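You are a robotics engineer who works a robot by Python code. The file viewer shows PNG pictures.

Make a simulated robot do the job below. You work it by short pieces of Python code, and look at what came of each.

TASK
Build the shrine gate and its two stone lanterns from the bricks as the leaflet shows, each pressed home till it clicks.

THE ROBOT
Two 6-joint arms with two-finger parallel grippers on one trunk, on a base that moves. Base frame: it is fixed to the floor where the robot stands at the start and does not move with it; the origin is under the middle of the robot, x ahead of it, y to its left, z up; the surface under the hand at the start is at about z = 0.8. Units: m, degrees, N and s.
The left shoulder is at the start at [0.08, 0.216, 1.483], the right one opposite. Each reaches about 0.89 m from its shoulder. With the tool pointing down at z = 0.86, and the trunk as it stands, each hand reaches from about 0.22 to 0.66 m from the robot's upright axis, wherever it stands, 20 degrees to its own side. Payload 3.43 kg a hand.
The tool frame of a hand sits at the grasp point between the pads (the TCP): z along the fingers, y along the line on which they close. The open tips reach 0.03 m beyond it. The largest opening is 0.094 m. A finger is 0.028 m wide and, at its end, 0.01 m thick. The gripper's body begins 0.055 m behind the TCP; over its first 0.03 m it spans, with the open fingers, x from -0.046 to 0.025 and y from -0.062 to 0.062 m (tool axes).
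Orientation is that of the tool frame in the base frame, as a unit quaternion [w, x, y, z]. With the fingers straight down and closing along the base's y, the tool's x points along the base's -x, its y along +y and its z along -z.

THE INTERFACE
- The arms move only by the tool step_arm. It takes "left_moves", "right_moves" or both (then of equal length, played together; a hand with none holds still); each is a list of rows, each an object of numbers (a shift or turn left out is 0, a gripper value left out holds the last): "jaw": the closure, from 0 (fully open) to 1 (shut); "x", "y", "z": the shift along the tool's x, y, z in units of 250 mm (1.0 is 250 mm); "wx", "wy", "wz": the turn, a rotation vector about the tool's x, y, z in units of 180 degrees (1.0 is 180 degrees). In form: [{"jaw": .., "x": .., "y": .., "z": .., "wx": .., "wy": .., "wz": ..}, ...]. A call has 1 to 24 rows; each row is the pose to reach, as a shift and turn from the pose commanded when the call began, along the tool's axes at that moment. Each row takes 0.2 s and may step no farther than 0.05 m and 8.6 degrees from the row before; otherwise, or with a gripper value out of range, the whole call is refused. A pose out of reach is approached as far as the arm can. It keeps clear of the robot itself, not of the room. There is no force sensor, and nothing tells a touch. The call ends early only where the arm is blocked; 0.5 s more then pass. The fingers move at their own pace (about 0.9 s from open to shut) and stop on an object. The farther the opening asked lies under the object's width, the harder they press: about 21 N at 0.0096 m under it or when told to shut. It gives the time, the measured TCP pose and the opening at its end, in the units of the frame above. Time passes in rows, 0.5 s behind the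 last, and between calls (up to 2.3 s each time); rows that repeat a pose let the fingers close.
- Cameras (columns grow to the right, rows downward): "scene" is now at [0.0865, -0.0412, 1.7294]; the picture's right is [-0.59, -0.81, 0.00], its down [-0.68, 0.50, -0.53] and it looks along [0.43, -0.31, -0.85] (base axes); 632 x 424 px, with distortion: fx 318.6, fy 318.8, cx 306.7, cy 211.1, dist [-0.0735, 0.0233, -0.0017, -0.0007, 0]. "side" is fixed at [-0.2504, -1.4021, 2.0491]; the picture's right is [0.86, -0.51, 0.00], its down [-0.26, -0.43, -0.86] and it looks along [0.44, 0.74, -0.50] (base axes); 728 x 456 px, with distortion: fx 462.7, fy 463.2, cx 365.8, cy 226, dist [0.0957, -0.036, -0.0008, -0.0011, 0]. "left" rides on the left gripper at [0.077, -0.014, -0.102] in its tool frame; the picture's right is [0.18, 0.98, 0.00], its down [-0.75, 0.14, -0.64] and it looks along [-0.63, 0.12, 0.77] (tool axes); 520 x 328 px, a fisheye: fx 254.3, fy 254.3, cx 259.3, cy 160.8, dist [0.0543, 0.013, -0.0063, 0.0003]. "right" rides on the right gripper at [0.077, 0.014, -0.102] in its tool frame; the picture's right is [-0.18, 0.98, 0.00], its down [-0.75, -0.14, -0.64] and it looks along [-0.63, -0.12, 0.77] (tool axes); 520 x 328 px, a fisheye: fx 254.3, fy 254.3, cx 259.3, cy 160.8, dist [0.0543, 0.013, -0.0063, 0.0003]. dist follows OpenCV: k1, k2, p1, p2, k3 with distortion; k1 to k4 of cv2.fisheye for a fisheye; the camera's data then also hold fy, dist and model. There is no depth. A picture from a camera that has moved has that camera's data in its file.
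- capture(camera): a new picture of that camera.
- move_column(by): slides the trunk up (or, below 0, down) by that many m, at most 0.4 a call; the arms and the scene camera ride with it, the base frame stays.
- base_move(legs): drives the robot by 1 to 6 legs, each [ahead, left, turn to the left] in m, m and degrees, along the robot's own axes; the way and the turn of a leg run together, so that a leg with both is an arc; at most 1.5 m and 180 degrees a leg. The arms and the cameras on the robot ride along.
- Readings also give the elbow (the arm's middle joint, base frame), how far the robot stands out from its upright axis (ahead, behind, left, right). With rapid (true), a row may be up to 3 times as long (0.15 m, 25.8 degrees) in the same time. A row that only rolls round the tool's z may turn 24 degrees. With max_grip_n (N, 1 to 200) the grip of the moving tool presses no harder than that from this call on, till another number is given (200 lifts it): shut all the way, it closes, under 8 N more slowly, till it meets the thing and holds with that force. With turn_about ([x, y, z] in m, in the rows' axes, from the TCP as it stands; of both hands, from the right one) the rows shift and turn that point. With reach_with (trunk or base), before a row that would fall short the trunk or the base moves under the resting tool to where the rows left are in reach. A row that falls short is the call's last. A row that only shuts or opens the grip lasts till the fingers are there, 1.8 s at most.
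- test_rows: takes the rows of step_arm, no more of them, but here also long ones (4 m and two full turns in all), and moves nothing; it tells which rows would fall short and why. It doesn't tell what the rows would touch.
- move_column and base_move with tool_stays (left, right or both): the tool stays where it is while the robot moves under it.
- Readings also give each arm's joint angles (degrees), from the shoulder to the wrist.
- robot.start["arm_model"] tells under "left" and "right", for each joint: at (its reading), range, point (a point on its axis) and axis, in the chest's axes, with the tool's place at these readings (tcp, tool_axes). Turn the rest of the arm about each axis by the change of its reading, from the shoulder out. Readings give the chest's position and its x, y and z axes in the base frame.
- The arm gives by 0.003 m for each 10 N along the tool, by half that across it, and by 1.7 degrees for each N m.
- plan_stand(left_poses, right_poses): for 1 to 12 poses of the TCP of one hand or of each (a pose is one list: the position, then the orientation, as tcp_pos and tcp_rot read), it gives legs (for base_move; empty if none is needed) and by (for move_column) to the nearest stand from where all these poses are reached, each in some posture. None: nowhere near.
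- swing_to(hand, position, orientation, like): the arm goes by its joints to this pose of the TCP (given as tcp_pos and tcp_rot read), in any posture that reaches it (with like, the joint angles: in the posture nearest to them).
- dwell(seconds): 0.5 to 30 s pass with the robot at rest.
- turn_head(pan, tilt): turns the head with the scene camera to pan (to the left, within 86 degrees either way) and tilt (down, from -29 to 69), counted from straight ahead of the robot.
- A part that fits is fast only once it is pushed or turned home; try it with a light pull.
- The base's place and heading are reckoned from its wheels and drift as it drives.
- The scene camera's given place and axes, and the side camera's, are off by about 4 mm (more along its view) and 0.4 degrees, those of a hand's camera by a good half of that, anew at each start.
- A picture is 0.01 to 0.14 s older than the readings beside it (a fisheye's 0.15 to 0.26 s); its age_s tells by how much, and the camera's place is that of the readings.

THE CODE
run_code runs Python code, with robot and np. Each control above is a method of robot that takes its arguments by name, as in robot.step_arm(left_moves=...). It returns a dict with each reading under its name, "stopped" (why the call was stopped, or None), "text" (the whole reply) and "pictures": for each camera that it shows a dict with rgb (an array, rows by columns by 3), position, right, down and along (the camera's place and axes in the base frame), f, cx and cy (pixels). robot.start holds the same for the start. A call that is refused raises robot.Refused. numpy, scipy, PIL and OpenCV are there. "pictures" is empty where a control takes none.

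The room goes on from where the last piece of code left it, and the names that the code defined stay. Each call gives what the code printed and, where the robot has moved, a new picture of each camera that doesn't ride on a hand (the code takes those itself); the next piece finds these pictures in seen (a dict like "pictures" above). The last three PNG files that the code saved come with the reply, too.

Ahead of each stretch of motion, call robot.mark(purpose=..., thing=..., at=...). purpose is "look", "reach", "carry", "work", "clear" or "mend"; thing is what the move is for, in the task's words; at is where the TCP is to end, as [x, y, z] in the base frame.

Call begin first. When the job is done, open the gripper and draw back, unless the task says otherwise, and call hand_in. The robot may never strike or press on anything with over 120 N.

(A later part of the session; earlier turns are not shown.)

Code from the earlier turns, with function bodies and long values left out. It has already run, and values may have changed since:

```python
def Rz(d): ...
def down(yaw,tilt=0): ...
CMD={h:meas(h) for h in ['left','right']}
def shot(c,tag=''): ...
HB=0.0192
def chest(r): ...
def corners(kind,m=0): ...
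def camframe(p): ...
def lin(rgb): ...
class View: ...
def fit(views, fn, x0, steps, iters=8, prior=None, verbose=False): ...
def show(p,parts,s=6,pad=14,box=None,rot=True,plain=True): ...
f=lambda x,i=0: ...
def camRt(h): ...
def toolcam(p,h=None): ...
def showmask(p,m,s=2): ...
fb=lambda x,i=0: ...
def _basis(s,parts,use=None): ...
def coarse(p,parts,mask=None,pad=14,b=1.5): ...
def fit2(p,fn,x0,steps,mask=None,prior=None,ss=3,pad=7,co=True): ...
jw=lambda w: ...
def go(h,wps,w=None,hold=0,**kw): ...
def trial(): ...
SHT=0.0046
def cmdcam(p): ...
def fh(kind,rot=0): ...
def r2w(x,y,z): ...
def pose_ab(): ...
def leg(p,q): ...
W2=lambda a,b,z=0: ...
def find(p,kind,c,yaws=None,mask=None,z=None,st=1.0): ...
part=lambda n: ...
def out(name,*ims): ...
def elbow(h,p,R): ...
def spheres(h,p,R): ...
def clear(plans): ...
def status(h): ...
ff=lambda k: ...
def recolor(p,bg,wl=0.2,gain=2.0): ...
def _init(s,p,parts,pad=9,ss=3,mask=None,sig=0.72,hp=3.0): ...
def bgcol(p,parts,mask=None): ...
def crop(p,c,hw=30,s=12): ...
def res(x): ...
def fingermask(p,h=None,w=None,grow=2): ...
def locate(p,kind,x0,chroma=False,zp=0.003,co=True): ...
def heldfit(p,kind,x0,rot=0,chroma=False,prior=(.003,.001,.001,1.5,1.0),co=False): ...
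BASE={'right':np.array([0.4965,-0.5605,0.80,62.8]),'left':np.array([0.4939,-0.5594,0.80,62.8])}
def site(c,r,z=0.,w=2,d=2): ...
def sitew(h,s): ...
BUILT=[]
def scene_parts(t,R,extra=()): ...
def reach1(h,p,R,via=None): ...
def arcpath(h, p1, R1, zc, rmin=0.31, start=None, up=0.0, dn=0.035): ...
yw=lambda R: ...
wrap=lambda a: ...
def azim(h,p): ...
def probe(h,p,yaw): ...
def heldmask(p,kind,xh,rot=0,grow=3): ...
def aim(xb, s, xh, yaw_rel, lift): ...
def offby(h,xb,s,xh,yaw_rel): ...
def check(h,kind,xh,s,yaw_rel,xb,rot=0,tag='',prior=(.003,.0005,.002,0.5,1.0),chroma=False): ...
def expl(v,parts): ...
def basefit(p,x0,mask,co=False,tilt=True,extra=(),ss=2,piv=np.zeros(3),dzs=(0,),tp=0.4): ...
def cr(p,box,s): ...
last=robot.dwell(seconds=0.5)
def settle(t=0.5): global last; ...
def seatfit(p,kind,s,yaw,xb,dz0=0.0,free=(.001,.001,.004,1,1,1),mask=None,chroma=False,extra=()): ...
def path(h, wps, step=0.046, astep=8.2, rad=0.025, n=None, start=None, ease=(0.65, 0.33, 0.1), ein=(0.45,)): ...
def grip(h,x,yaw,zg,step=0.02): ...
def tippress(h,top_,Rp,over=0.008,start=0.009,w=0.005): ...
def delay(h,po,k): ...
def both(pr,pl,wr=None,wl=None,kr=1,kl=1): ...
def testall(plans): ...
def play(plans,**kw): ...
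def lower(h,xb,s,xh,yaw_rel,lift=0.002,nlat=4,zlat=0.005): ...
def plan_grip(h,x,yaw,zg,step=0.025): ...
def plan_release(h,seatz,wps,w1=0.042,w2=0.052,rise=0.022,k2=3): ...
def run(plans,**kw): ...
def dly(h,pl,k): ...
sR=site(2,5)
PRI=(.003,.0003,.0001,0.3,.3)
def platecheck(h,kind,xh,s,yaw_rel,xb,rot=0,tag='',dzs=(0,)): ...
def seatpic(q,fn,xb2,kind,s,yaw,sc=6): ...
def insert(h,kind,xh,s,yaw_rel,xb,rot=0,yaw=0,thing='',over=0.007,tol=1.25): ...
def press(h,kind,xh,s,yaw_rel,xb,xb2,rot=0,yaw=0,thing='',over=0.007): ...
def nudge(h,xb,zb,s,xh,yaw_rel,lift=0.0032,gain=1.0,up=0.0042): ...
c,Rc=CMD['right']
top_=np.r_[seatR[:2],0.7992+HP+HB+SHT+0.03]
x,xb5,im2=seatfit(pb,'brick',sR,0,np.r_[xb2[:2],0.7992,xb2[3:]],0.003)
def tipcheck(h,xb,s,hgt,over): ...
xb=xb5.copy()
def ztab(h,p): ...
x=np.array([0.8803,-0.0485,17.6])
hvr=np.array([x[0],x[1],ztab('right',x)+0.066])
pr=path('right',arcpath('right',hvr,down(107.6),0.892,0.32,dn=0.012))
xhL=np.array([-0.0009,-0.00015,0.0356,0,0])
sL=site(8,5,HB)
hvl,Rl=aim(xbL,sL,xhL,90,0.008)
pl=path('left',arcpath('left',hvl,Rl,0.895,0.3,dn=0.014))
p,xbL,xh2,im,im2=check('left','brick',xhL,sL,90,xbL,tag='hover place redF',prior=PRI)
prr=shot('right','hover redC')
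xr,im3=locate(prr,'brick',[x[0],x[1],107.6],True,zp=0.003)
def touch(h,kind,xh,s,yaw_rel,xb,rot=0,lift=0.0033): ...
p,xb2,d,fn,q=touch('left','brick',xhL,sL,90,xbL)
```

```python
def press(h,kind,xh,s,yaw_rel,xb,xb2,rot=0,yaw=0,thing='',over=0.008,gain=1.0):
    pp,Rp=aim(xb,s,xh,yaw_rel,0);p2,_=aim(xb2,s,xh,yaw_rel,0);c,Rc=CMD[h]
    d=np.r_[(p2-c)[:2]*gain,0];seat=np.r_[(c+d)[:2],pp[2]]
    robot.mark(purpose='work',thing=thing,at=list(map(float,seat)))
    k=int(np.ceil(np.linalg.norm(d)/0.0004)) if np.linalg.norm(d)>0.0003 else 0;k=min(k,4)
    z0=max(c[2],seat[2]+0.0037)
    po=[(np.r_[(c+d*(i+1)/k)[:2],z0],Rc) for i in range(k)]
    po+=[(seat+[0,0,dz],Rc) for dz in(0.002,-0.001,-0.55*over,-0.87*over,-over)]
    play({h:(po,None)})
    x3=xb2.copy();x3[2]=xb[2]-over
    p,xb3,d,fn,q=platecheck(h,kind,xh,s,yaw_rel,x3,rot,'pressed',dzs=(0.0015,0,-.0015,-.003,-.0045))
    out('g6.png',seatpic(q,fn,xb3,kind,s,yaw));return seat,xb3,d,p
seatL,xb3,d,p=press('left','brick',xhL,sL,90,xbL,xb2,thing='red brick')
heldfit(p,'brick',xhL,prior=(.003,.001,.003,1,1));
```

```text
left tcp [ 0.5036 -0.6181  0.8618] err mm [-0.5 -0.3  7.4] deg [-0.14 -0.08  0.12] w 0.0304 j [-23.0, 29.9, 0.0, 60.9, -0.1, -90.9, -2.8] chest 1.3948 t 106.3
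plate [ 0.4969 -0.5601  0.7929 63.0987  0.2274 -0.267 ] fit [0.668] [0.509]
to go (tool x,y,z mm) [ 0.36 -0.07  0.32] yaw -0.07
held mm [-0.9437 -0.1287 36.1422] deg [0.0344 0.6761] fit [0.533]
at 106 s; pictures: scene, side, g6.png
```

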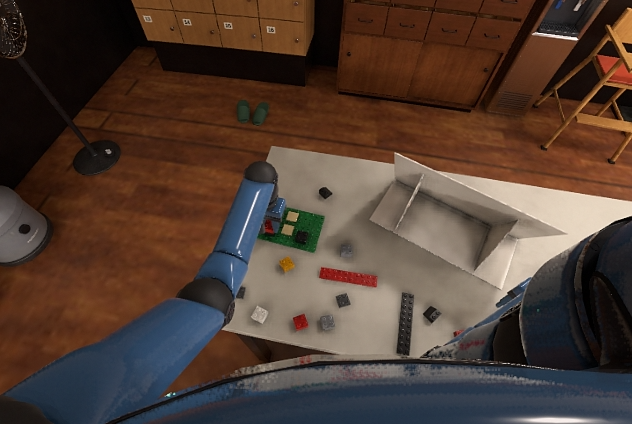

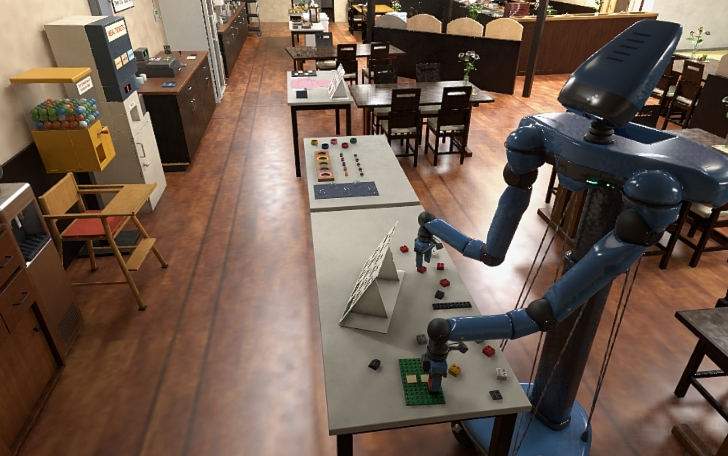

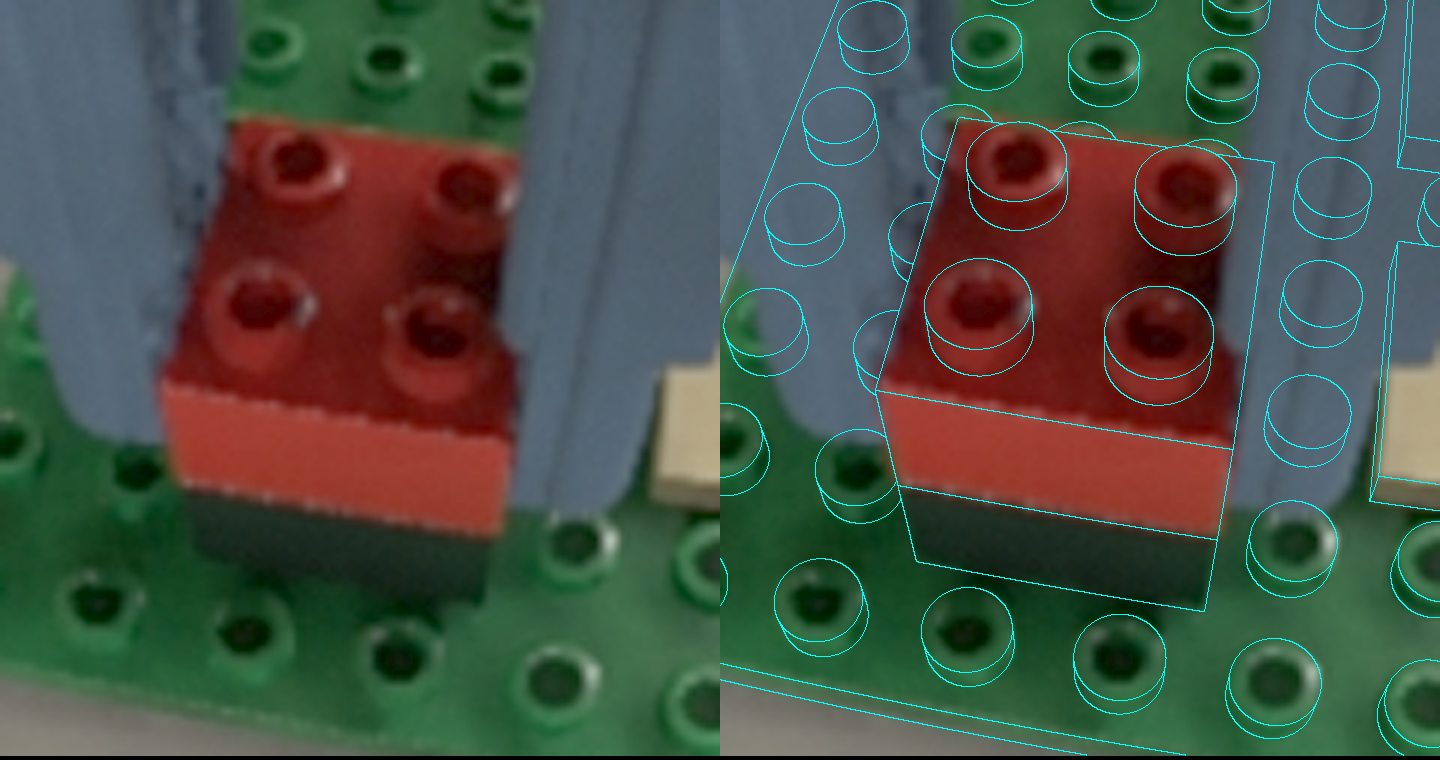

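```python
BUILT.append(('brick',sL,0));BASE['left']=np.array([0.4965,-0.5603,0.8008,63.0])
ZT=ztab('right',xr);xr,_=locate(shot('right','hover redC'),'brick',xr,True,zp=0.0003)
zg=ZT+0.0355
pl=plan_release('left',seatL[2],[((0.55,-0.66,0.905),down(156)),((0.645,-0.725,0.895),down(165))],rise=0.028)
robot.mark(purpose='reach',thing='red brick',at=[float(xr[0]),float(xr[1]),float(zg)])
run({'left':pl,'right':plan_grip('right',xr,xr[3],zg)})
print('reading-based held z',(last['right_tcp_pos'][2]-0.8003)*1000)
p=shot('right','grip redC');xhR,im=heldfit(p,'brick',[0,0.0,0.0355,0,0],prior=PRI,chroma=True)
heldfit(p,'brick',xhR,prior=(.003,.001,.003,1,1),chroma=True)
assert 0.029<last['right_grip_width']<0.032
xhR[3:]=0;sR=site(2,5,HB);xbR=np.r_[BASE['right'],0,0];hv,Rp=aim(xbR,sR,xhR,90,0.008)
robot.mark(purpose='carry',thing='red brick',at=list(map(float,hv-[0,0,0.008])))
run({'right':(path('right',arcpath('right',hv,Rp,0.893,0.32,dn=0.014)),None)});settle()
p,xbR,xh2,im,im2=check('right','brick',xhR,sR,90,xbR,tag='hover place redC',prior=PRI)
heldfit(p,'brick',xhR,prior=(.003,.001,.003,1,1))
out('g5.png',im,im2)
```

```text
located [  0.8776  -0.0461   0.7989 107.9862] fit [0.825] coarse [  0.8776  -0.0462   0.7994 108.0047]
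{'left': 11, 'right': 7} {'leaf': 0.063, 'arms': 0.309}
left tcp [ 0.6453 -0.7254  0.8943] err mm [ 0.3 -0.4 -0.7] deg [ 0.08 -0.24  0.07] w 0.0516 j [-16.2, 1.5, 0.0, 107.1, 0.1, -108.8, 2.3] chest 1.3942 t 108.9
right tcp [ 0.8785 -0.0503  0.8387] err mm [ 0.9 -4.2  3. ] deg [-0.07 -0.09 -0.01] w 0.0307 j [70.7, 2.0, 0.0, 96.2, -0.1, -98.4, 0.4] chest 1.3942 t 108.9
reading-based held z 38.39999999999999
held mm [ 1.0081  0.3025 35.7809] deg [ 0.0057 -0.7793] fit [0.473]
held mm [-0.3687  0.0041 37.9872] deg [ 0.0875 -1.049 ] fit [0.52]
{'right': 17} {'leaf': 0.061, 'arms': 0.04}
right tcp [ 0.5436 -0.5314  0.8707] err mm [-0.7 -4.   2.1] deg [0.03 0.11 0.03] w 0.0307 j [-17.1, 18.5, 0.0, 80.3, 0.0, -98.8, 42.8] chest 1.3942 t 112.5
plate [ 0.4973 -0.556   0.7989 63.1209 -0.1719 -0.3498] fit [0.726] [0.554]
held mm [ 0.7774  0.1573 35.9783] deg [ 0.0559 -0.2796] fit [0.323]
to go (tool x,y,z mm) [ 2.25 -1.36  8.05] yaw -0.08
held mm [-0.1345 -0.0504 37.8964] deg [-0.0201 -0.115 ] fit [0.355]
at 113 s; pictures: scene, side, g5.png
```

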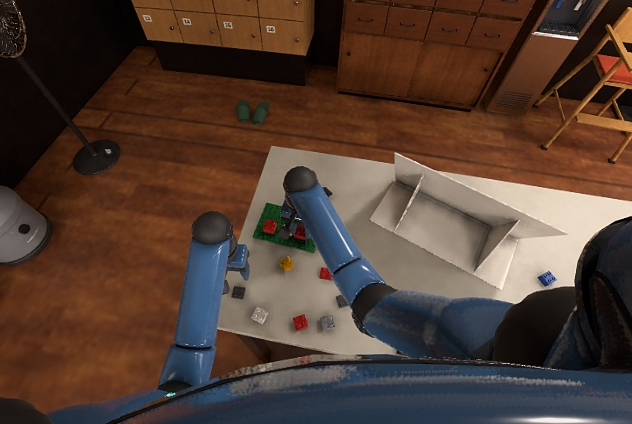

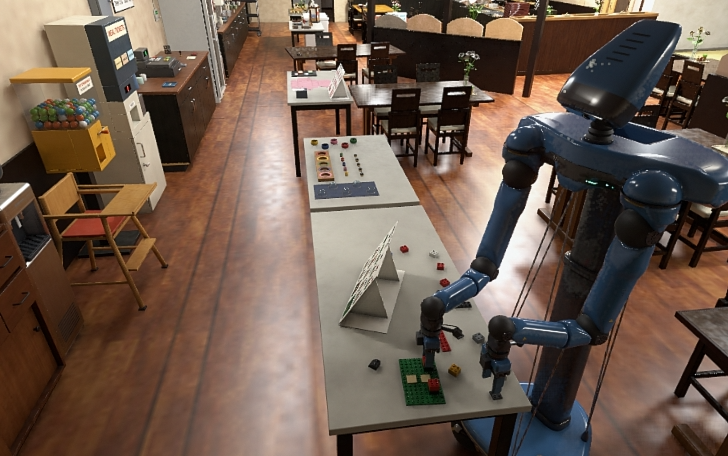

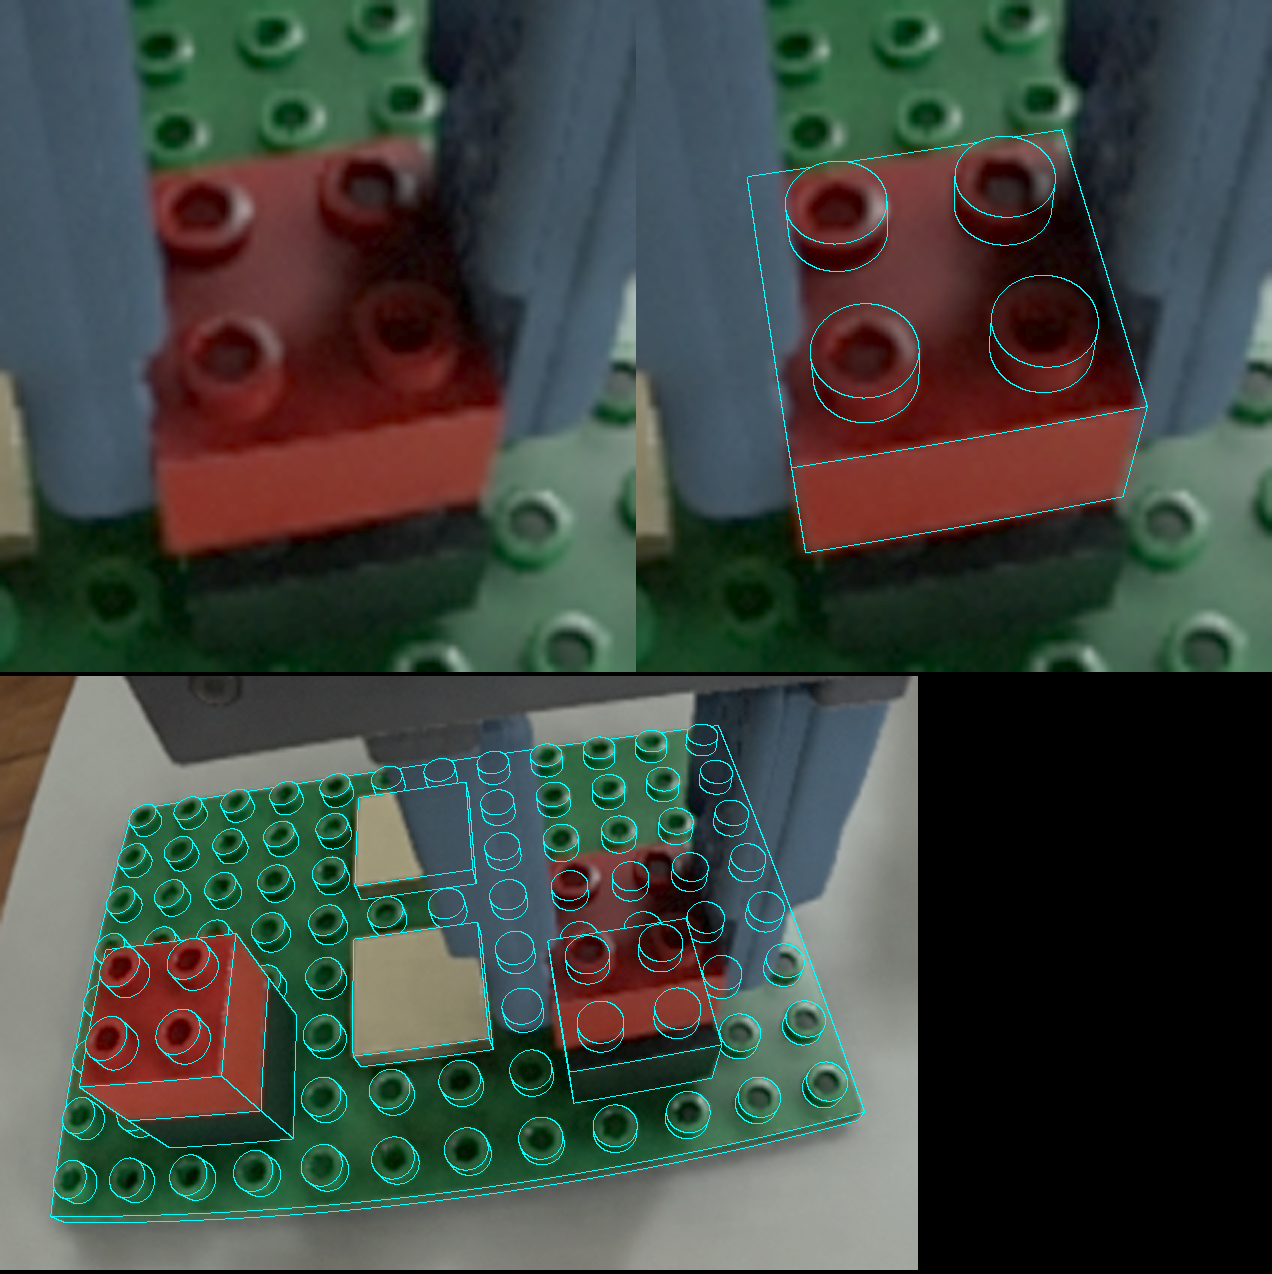

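```python
def ztab(h,p): return 0.8003 if h=='left' else 0.7988
xhR=np.array([0.00018,0.0,0.0373,0,0])
p,xb2,d,fn,q=touch('right','brick',xhR,sR,90,xbR)
print(last['robot x, y, heading'])
if np.abs(d[:2]).max()<1.3:
    seatR,xb3,d,p=press('right','brick',xhR,sR,90,xbR,xb2,thing='red brick')
```

```text
right tcp [ 0.5468 -0.5312  0.8683] err mm [-0.5 -3.6  3.2] deg [0.03 0.11 0.06] w 0.0307 j [-17.3, 17.8, 0.0, 80.9, 0.0, -98.5, 43.0] chest 1.3943 t 114.9
plate [ 0.4957 -0.5553  0.7979 63.0795 -0.1486 -0.4382] fit [0.712] [0.56]
to go (tool x,y,z mm) [-1.7   0.02  4.33] yaw -0.04
[1.0713, -0.6188, 179.1]
at 115 s; pictures: scene, side
```

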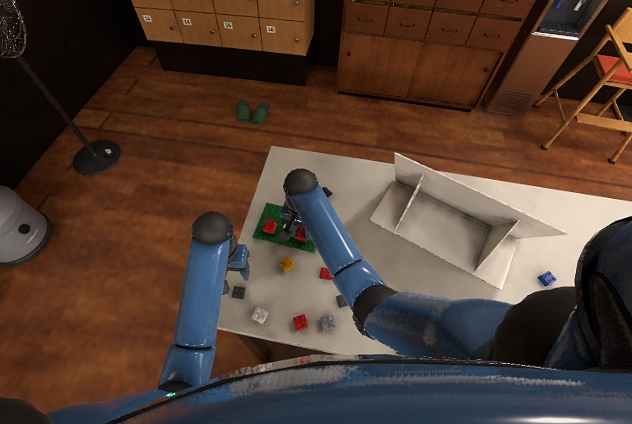

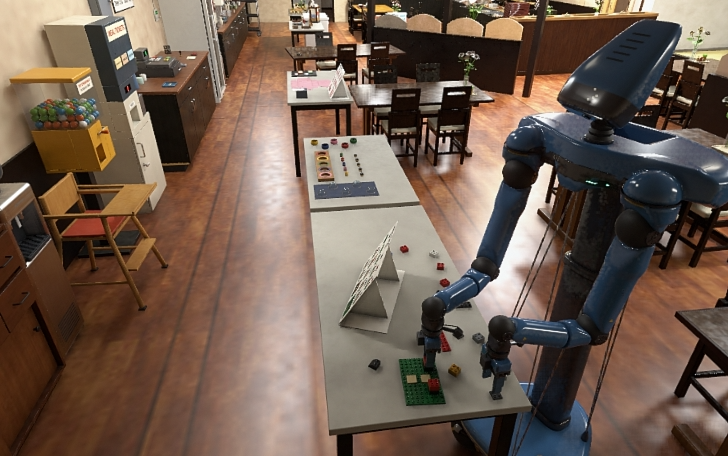

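```python
def slide(h,kind,xh,s,yaw_rel,xb,xb2,rot=0,gain=0.9,lift=0.0036):
    pp,Rp=aim(xb,s,xh,yaw_rel,0);p2,_=aim(xb2,s,xh,yaw_rel,0);c,Rc=CMD[h];d=np.r_[(p2-c)[:2]*gain,0];c=np.r_[c[:2],pp[2]+lift]
    play({h:([(c+d*t,Rc) for t in(0.2,0.55,0.85,1.0)],None)})
    return platecheck(h,kind,xh,s,yaw_rel,xb2,rot,'slide')
p,xb2,d,fn,q=slide('right','brick',xhR,sR,90,xbR,xb2)
if np.abs(d[:2]).max()<1.0:
    seatR,xb3,d,p=press('right','brick',xhR,sR,90,xbR,xb2,thing='red brick')
```

```text
right tcp [ 0.5472 -0.5311  0.8665] err mm [ 1.2 -4.2  1.1] deg [0.03 0.11 0.06] w 0.0307 j [-17.2, 17.8, 0.0, 81.0, 0.0, -98.6, 43.0] chest 1.3942 t 115.8
plate [ 0.4951 -0.5556  0.7983 63.0721 -0.1012 -0.378 ] fit [0.72] [0.565]
to go (tool x,y,z mm) [-0.52  0.58  4.26] yaw -0.05
right tcp [ 0.5459 -0.5315  0.8635] err mm [ 0.6 -4.3  9.7] deg [ 0.03  0.11 -0.08] w 0.0307 j [-17.2, 18.4, 0.0, 79.2, 0.0, -97.5, 43.0] chest 1.3948 t 117.4
plate [ 0.4954 -0.5556  0.7907 63.0404 -0.201  -0.371 ] fit [0.697] [0.542]
to go (tool x,y,z mm) [ 0.27 -0.07  0.23] yaw -0.08
at 117 s; pictures: scene, side, g6.png
```

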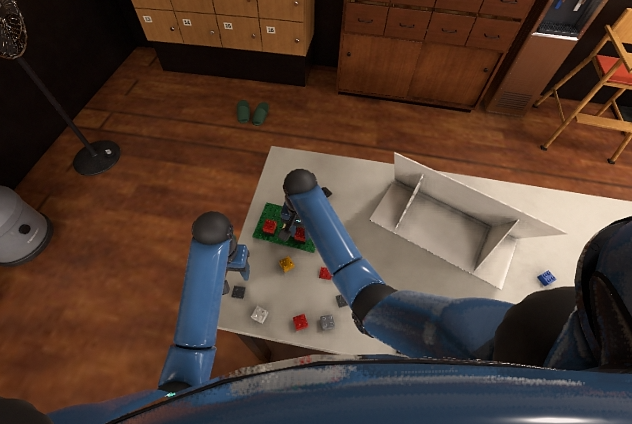

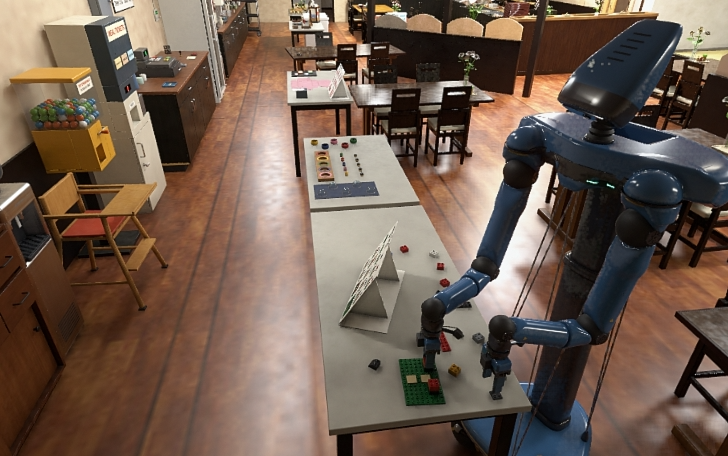

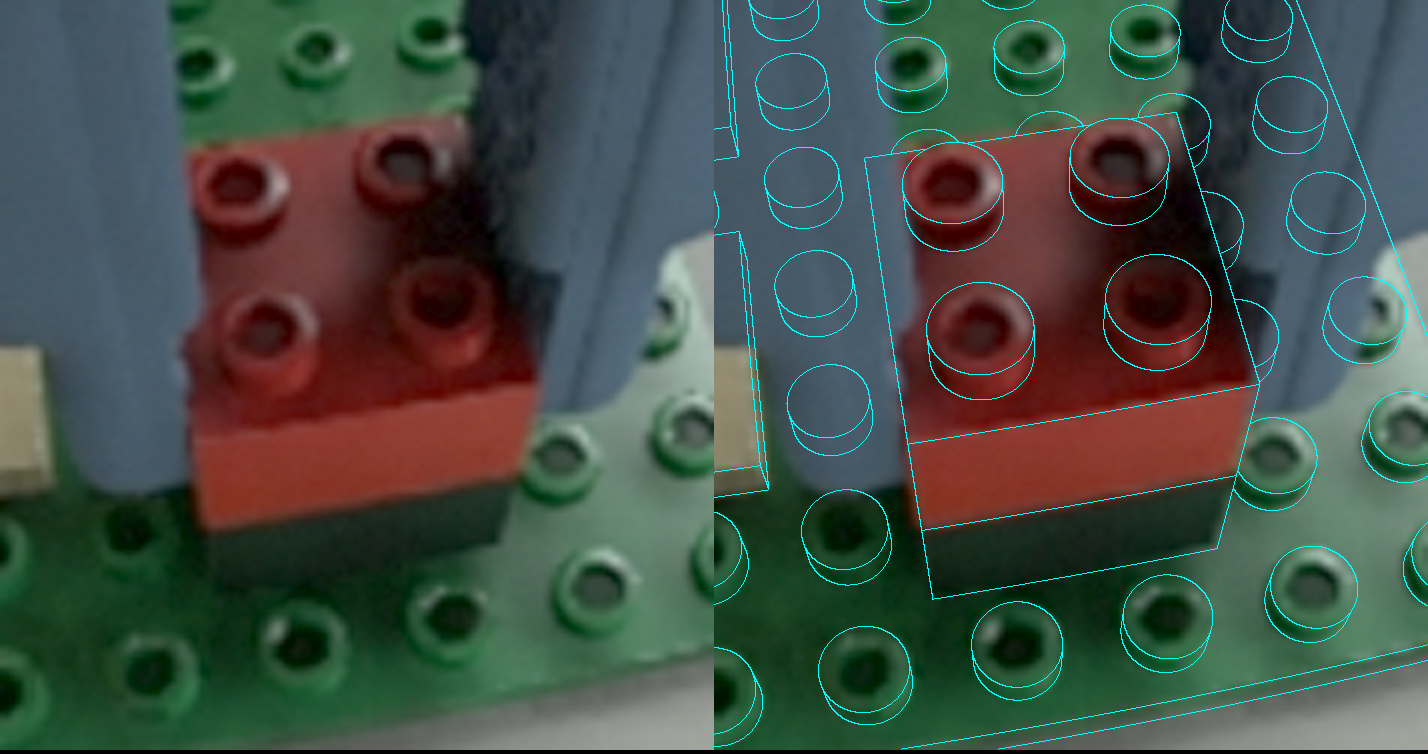

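```python
BUILT.append(('brick',sR,0));BASE['right']=np.array([0.4954,-0.5557,0.7988,63.1])
def release_to(h,seatz,hv,R1,zc,rmin=0.32,rise=0.026,w1=0.042,w2=0.052,dn=0.012,k2=3):
    c,R=CMD[h];c=np.r_[c[:2],seatz]
    wps=arcpath(h,hv,R1,zc,rmin,start=(c,R),up=rise,dn=dn)
    po=[(c,R)]*3+path(h,wps,start=(c,R),ein=(0.3,))
    ja=[None,jw(w1),None]+[None]*(len(po)-3);ja[min(3+k2,len(po)-1)]=jw(w2)
    return po,ja
xD=np.array([0.966,-0.0725,140.]);hvr=np.array([xD[0],xD[1],0.7988+0.066])
xA=np.array([0.786,-0.579,186.9]);hvl=np.array([xA[0],xA[1],0.8003+0.066])
pr=release_to('right',seatR[2],hvr,down(xD[2]),0.897,0.325)
pl=path('left',[(hvl+[-0.01,-0.01,0.02],down(185)),(hvl,down(xA[2]))])
robot.mark(purpose='reach',thing='red brick',at=[0.786,-0.579,0.836])
run({'right':pr,'left':dly('left',(pl,None),7)})
ZT=0.8003;xl,im=locate(shot('left','hover redA'),'brick',xA,True,zp=0.003)
ZT=0.7988;xr,im2=locate(shot('right','hover redD'),'brick',xD,True,zp=0.003)
out('g5.png',im,im2)
```

```text
{'right': 21, 'left': 15} {'leaf': 0.08, 'arms': 0.04}
right tcp [ 0.9709 -0.0805  0.8653] err mm [ 4.9 -8.   0.5] deg [-0.03  0.25  0.01] w 0.0516 j [84.8, -4.9, 0.0, 108.6, 0.3, -103.8, -45.8] chest 1.3944 t 122.3
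left tcp [ 0.7862 -0.5813  0.8668] err mm [ 0.2 -2.3  0.5] deg [ 0.    0.   -0.25] w 0.0516 j [-50.3, -5.0, 0.0, 109.2, 0.1, -104.4, 58.0] chest 1.3944 t 122.3
located [  0.7847  -0.5777   0.7983 187.2171] fit [0.814] coarse [  0.7847  -0.5778   0.7983 187.2853]
located [  0.965   -0.069    0.7967 139.855 ] fit [0.737] coarse [  0.9649  -0.0689   0.7964 140.1238]
at 122 s; pictures: scene, side, g5.png
```

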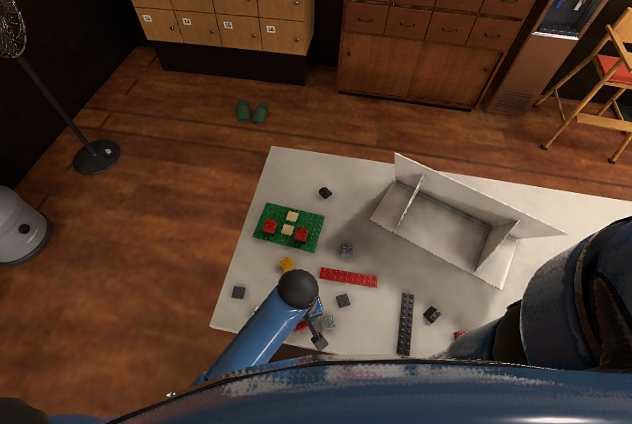

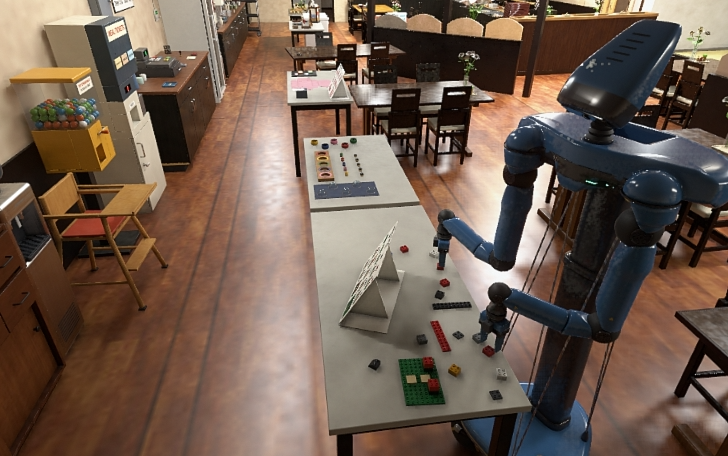

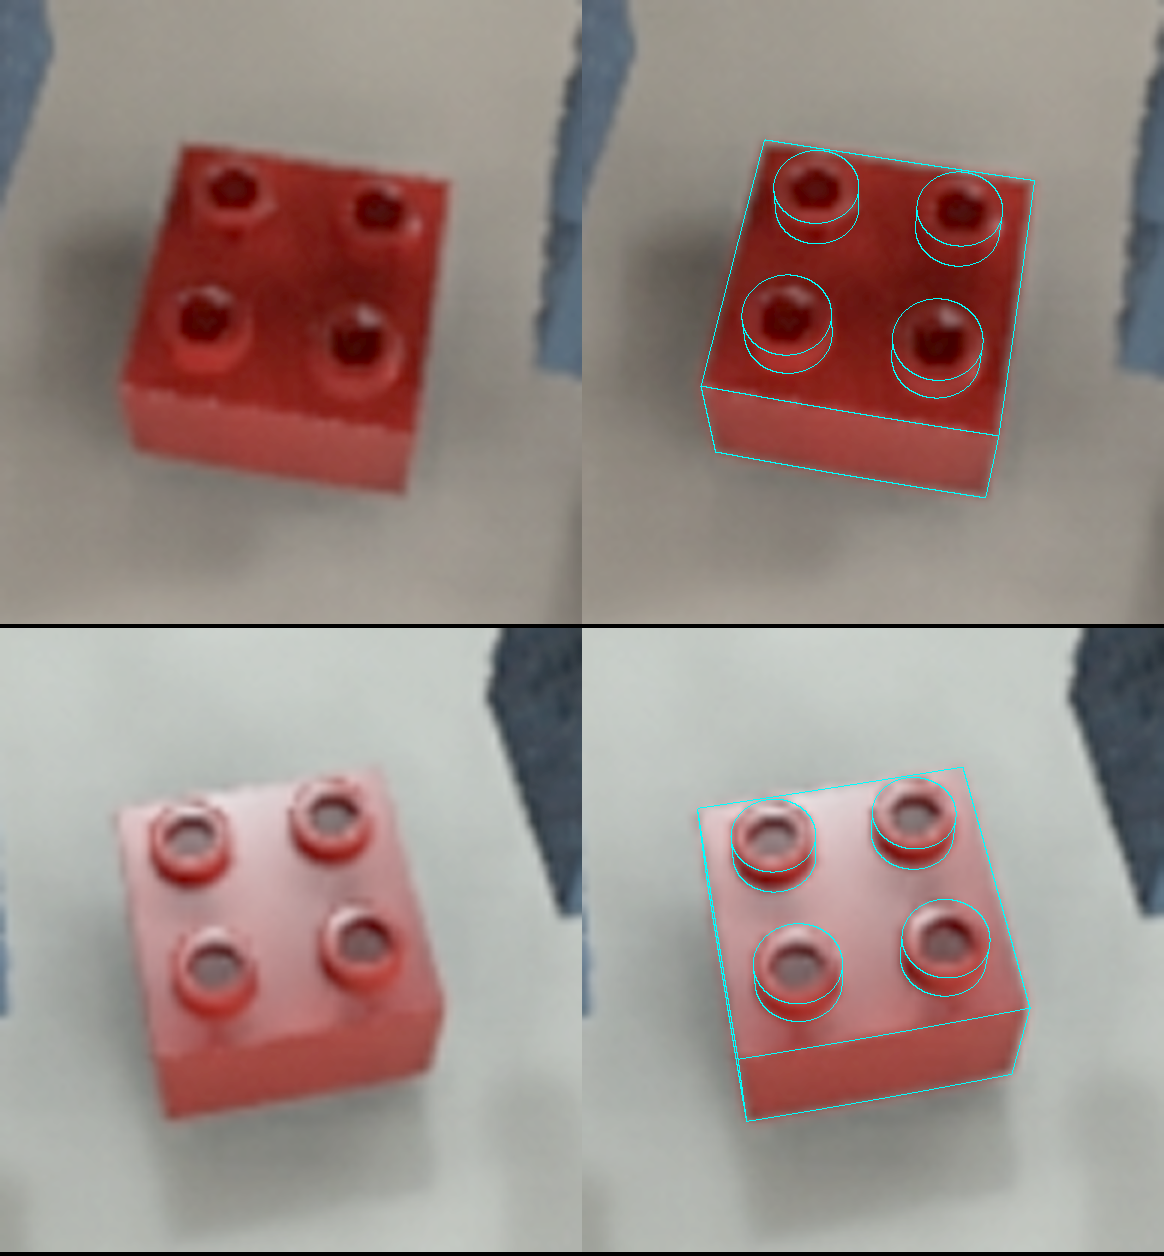

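```python
FREE=(.003,.001,.003,1,1)
def held_est(h,kind,zkin,chroma=True,bias=0.0007,rot=0,x0=0.0):
    p=shot(h,'grip');assert 0.029<last[h+'_grip_width']<0.0325,last[h+'_grip_width']
    xf,im=heldfit(p,kind,[x0,0,zkin,0,0],rot,prior=FREE,chroma=chroma)
    zr=last[h+'_tcp_pos'][2]-0.8003;z=(zkin+zr+1.5*(xf[2]-bias))/3.5
    x=np.array([xf[0]+0.55*(xf[2]-z),np.clip(xf[1],-.0001,.0001),z,0,0]);print(h,'z kin/read/fit',zkin*1000,round(zr*1000,1),round(xf[2]*1000,1),'->',x[:3]*1000)
    return x,im
xl[:2]+=[0.0,0.0];xr[:2]+=[0.001,-0.001]
run({'left':plan_grip('left',xl,xl[3],0.8003+0.0355),'right':plan_grip('right',xr,xr[3],0.7985+0.0355)})
xhL,im=held_est('left','brick',0.0355);xhR,im2=held_est('right','brick',0.0355)
sL=site(8,5,2*HB);xbL=np.r_[BASE['left'],0,0];hv,Rp=aim(xbL,sL,xhL,90,0.008)
robot.mark(purpose='carry',thing='red brick',at=list(map(float,hv-[0,0,0.008])))
run({'left':(path('left',arcpath('left',hv,Rp,0.905,0.3,dn=0.012,up=0.045)),None)});settle()
p,xb1,xh2,im3,im4=check('left','brick',xhL,sL,90,xbL,tag='hover place redA',prior=PRI)
out('g5.png',im,im2,im4)
```

```text
{'left': 7, 'right': 7} {'leaf': 0.15, 'arms': 0.143}
left tcp [ 0.7865 -0.5772  0.8366] err mm [1.8 0.5 0.8] deg [-0.1  -0.24 -0.11] w 0.0306 j [-50.7, -5.0, 0.0, 103.6, 0.1, -98.9, 58.9] chest 1.3944 t 124.7
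right tcp [ 0.9673 -0.0744  0.8344] err mm [ 1.3 -4.4  0.4] deg [-0.07  0.15 -0.35] w 0.0306 j [84.4, -4.5, 0.0, 102.7, 0.2, -98.3, -45.0] chest 1.3944 t 124.7
held mm [-2.1151  0.1563 37.6801] deg [-0.2602 -0.2544] fit [0.632]
left z kin/read/fit 35.5 36.3 37.7 -> [-1.3906  0.1    36.3629]
held mm [ 2.5619  0.0203 34.1504] deg [0.4849 0.2238] fit [0.545]
right z kin/read/fit 35.5 34.1 34.2 -> [ 2.5228  0.0203 34.2216]
{'left': 10} {'leaf': 0.15, 'arms': 0.142}
left tcp [ 0.5044 -0.621   0.8898] err mm [-0.1 -2.9 -0.2] deg [ 0.11 -0.03 -0.07] w 0.0306 j [-22.7, 29.0, 0.0, 67.6, 0.0, -96.5, -3.2] chest 1.3944 t 127.0
plate [ 0.4959 -0.5585  0.8005 63.0553 -0.0341 -0.2482] fit [0.659] [0.52]
held mm [-1.6574 -0.0338 36.4276] deg [ 0.0063 -0.2881] fit [0.395]
to go (tool x,y,z mm) [-1.04 -1.23  8.29] yaw 0.05
at 128 s; pictures: scene, side, g5.png
```

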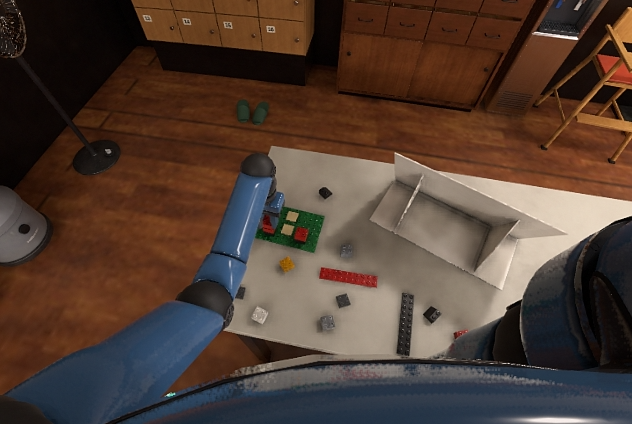

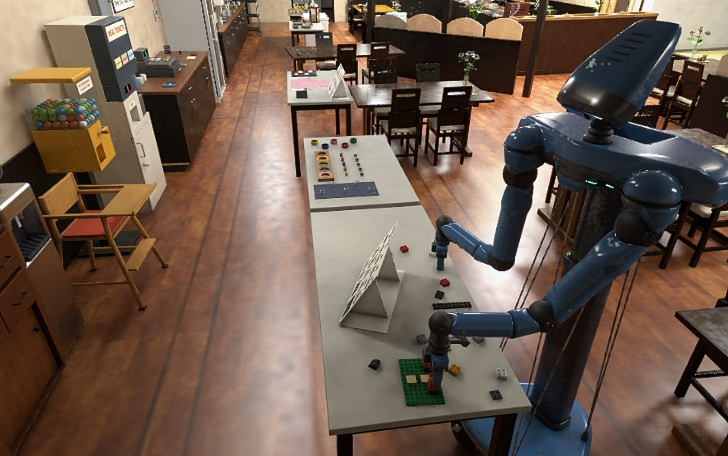

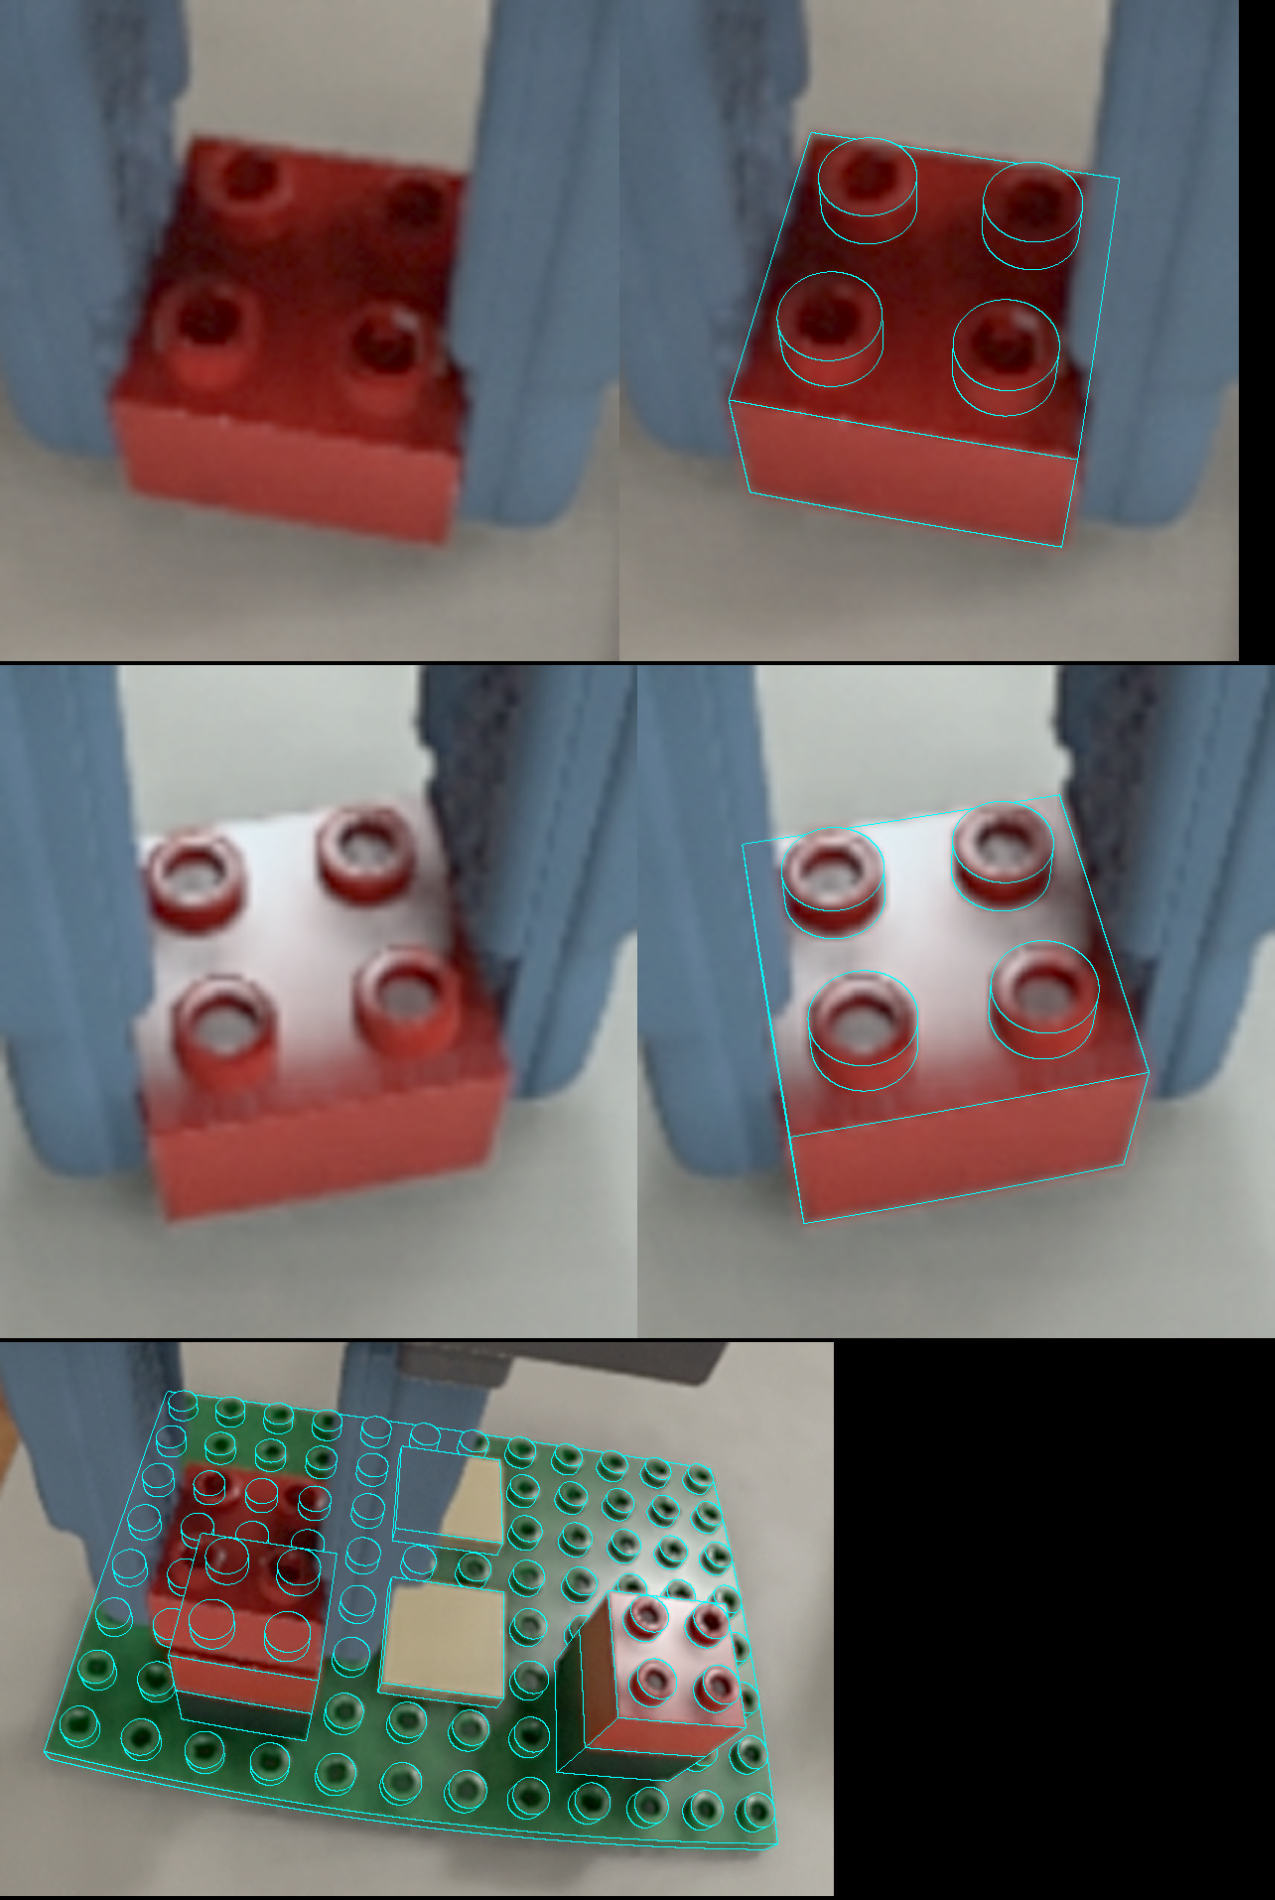

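```python
def finish(h,kind,xh,s,yaw_rel,xbm,thing,rot=0,yaw=0,g=0.65,over=0.008):
    xb=xbm.copy();xb[:2]=g*xbm[:2]+(1-g)*BASE[h][:2]
    # keep the yaw's lever out of the blend
    xb[:2]+=(1-g)*((Rz(BASE[h][3])-Rz(xbm[3]))@s)[:2]
    p,xb2,d,fn,q=touch(h,kind,xh,s,yaw_rel,xb,rot)
    for k in range(2):
        if np.abs(d[:2]).max()>1.05 and d[2]>3.0: p,xb2,d,fn,q=slide(h,kind,xh,s,yaw_rel,xb,xb2,rot)
    if np.abs(d[:2]).max()>1.05: print('NOT PRESSED');return None,xb2,d
    seat,xb3,d,p=press(h,kind,xh,s,yaw_rel,xb,xb2,rot,yaw,thing,over)
    ok=d[2]<1.3;print('SEATED' if ok else 'NOT SEATED')
    if ok: BASE[h]=np.r_[0.5*BASE[h][:2]+0.5*xb3[:2],0.5*BASE[h][2]+0.5*xb[2],0.7*BASE[h][3]+0.3*xb3[3]]
    return seat,xb3,d
xhL[0]=-0.0015
seatL,xb3,d=finish('left','brick',xhL,sL,90,xb1,'red brick')
```

```text
left tcp [ 0.5037 -0.6163  0.8856] err mm [-0.5  0.7  0.7] deg [ 0.11 -0.03  0.01] w 0.0306 j [-23.0, 29.3, 0.0, 66.2, 0.0, -95.5, -2.9] chest 1.3945 t 128.9
plate [ 0.496  -0.5602  0.7997 63.0545  0.0168 -0.233 ] fit [0.667] [0.524]
to go (tool x,y,z mm) [0.4  1.04 4.08] yaw -0.0
left tcp [ 0.5037 -0.6168  0.8852] err mm [-0.4  1.3 11.6] deg [ 0.08  0.33 -0.02] w 0.0307 j [-22.9, 29.4, 0.0, 65.7, -0.1, -95.0, -3.0] chest 1.3949 t 130.7
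plate [ 0.4956 -0.5603  0.7887 63.0515  0.016  -0.5308] fit [0.673] [0.534]
to go (tool x,y,z mm) [-0.32  0.21  3.76] yaw -0.0
NOT SEATED
at 131 s; pictures: scene, side, g6.png
```

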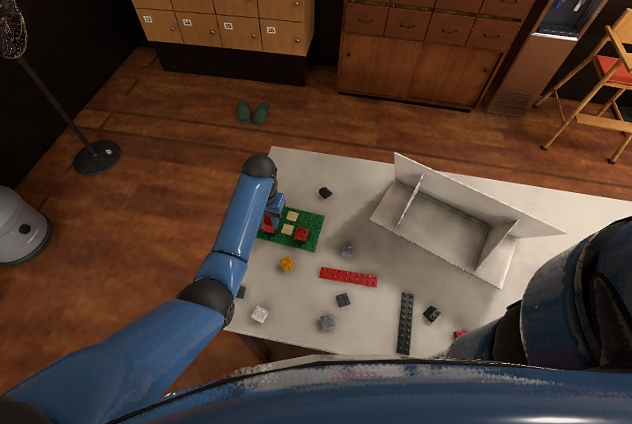

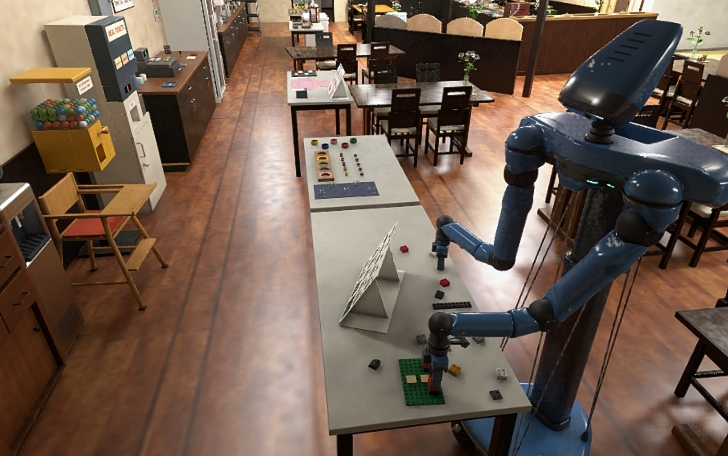

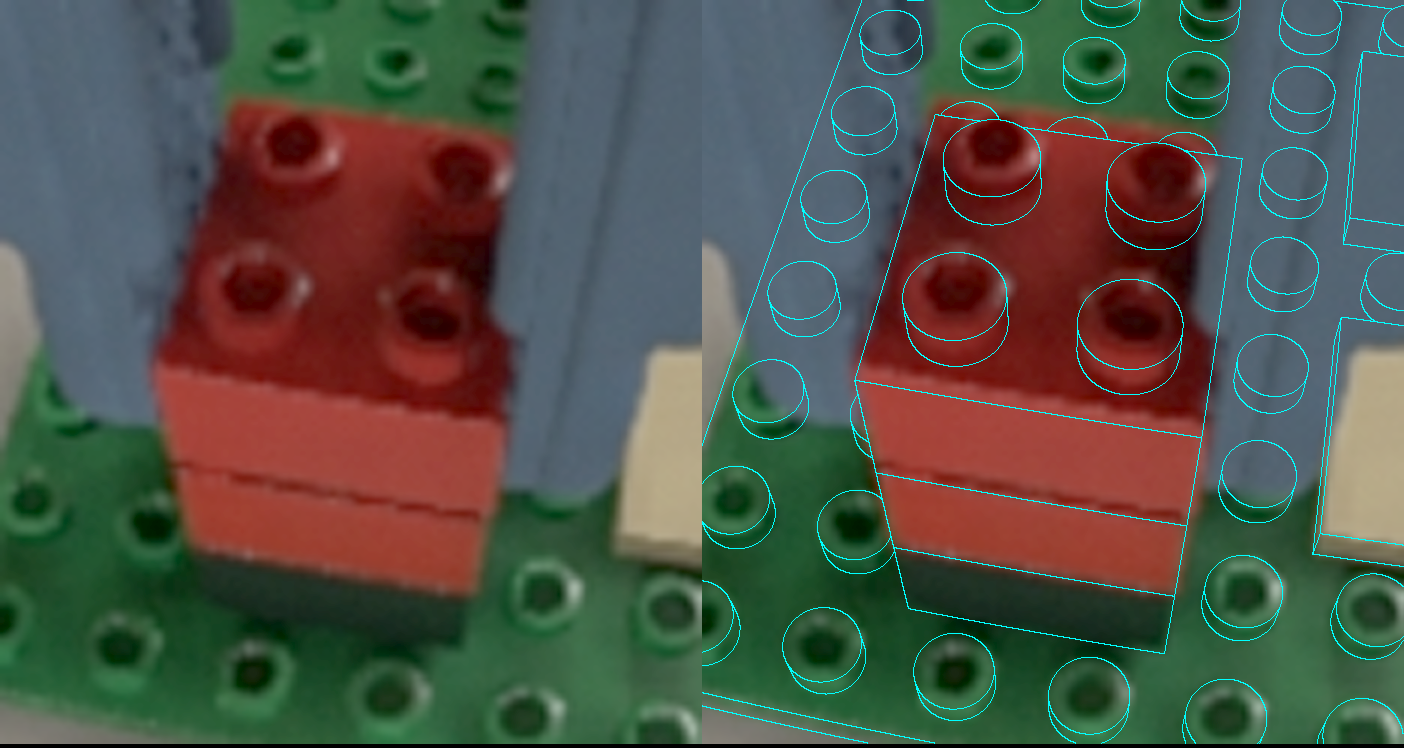

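```python
robot.mark(purpose='mend',thing='red brick',at=list(map(float,seatL)))
c,Rc=CMD['left'];v=Rc@np.array([-0.65,0.3,0]);v*=0.0015/np.linalg.norm(v);c=seatL+[0,0,0.0018]
play({'left':([(c-[0,0,0.003],Rc),(c,Rc)]+[(c+v*t,Rc) for t in(0.25,0.5,0.75,1.0)],None)});settle()
p,xb2,d,fn,q=platecheck('left','brick',xhL,sL,90,np.r_[xb3[:2],0.798,xb3[3:]],0,'sweep',dzs=(0.0015,0,-.0015))
out('g6.png',seatpic(q,fn,xb2,'brick',sL,0))
```

```text
left tcp [ 0.5025 -0.6173  0.8865] err mm [-0.1  0.8  3.1] deg [ 0.    0.   -0.02] w 0.0306 j [-22.8, 29.4, 0.0, 65.9, 0.0, -95.4, -3.1] chest 1.3944 t 132.3
plate [ 0.4942 -0.5602  0.7987 63.0374 -0.0687 -0.2442] fit [0.666] [0.525]
to go (tool x,y,z mm) [-0.29  0.16  3.55] yaw -0.02
at 133 s; pictures: scene, side, g6.png
```

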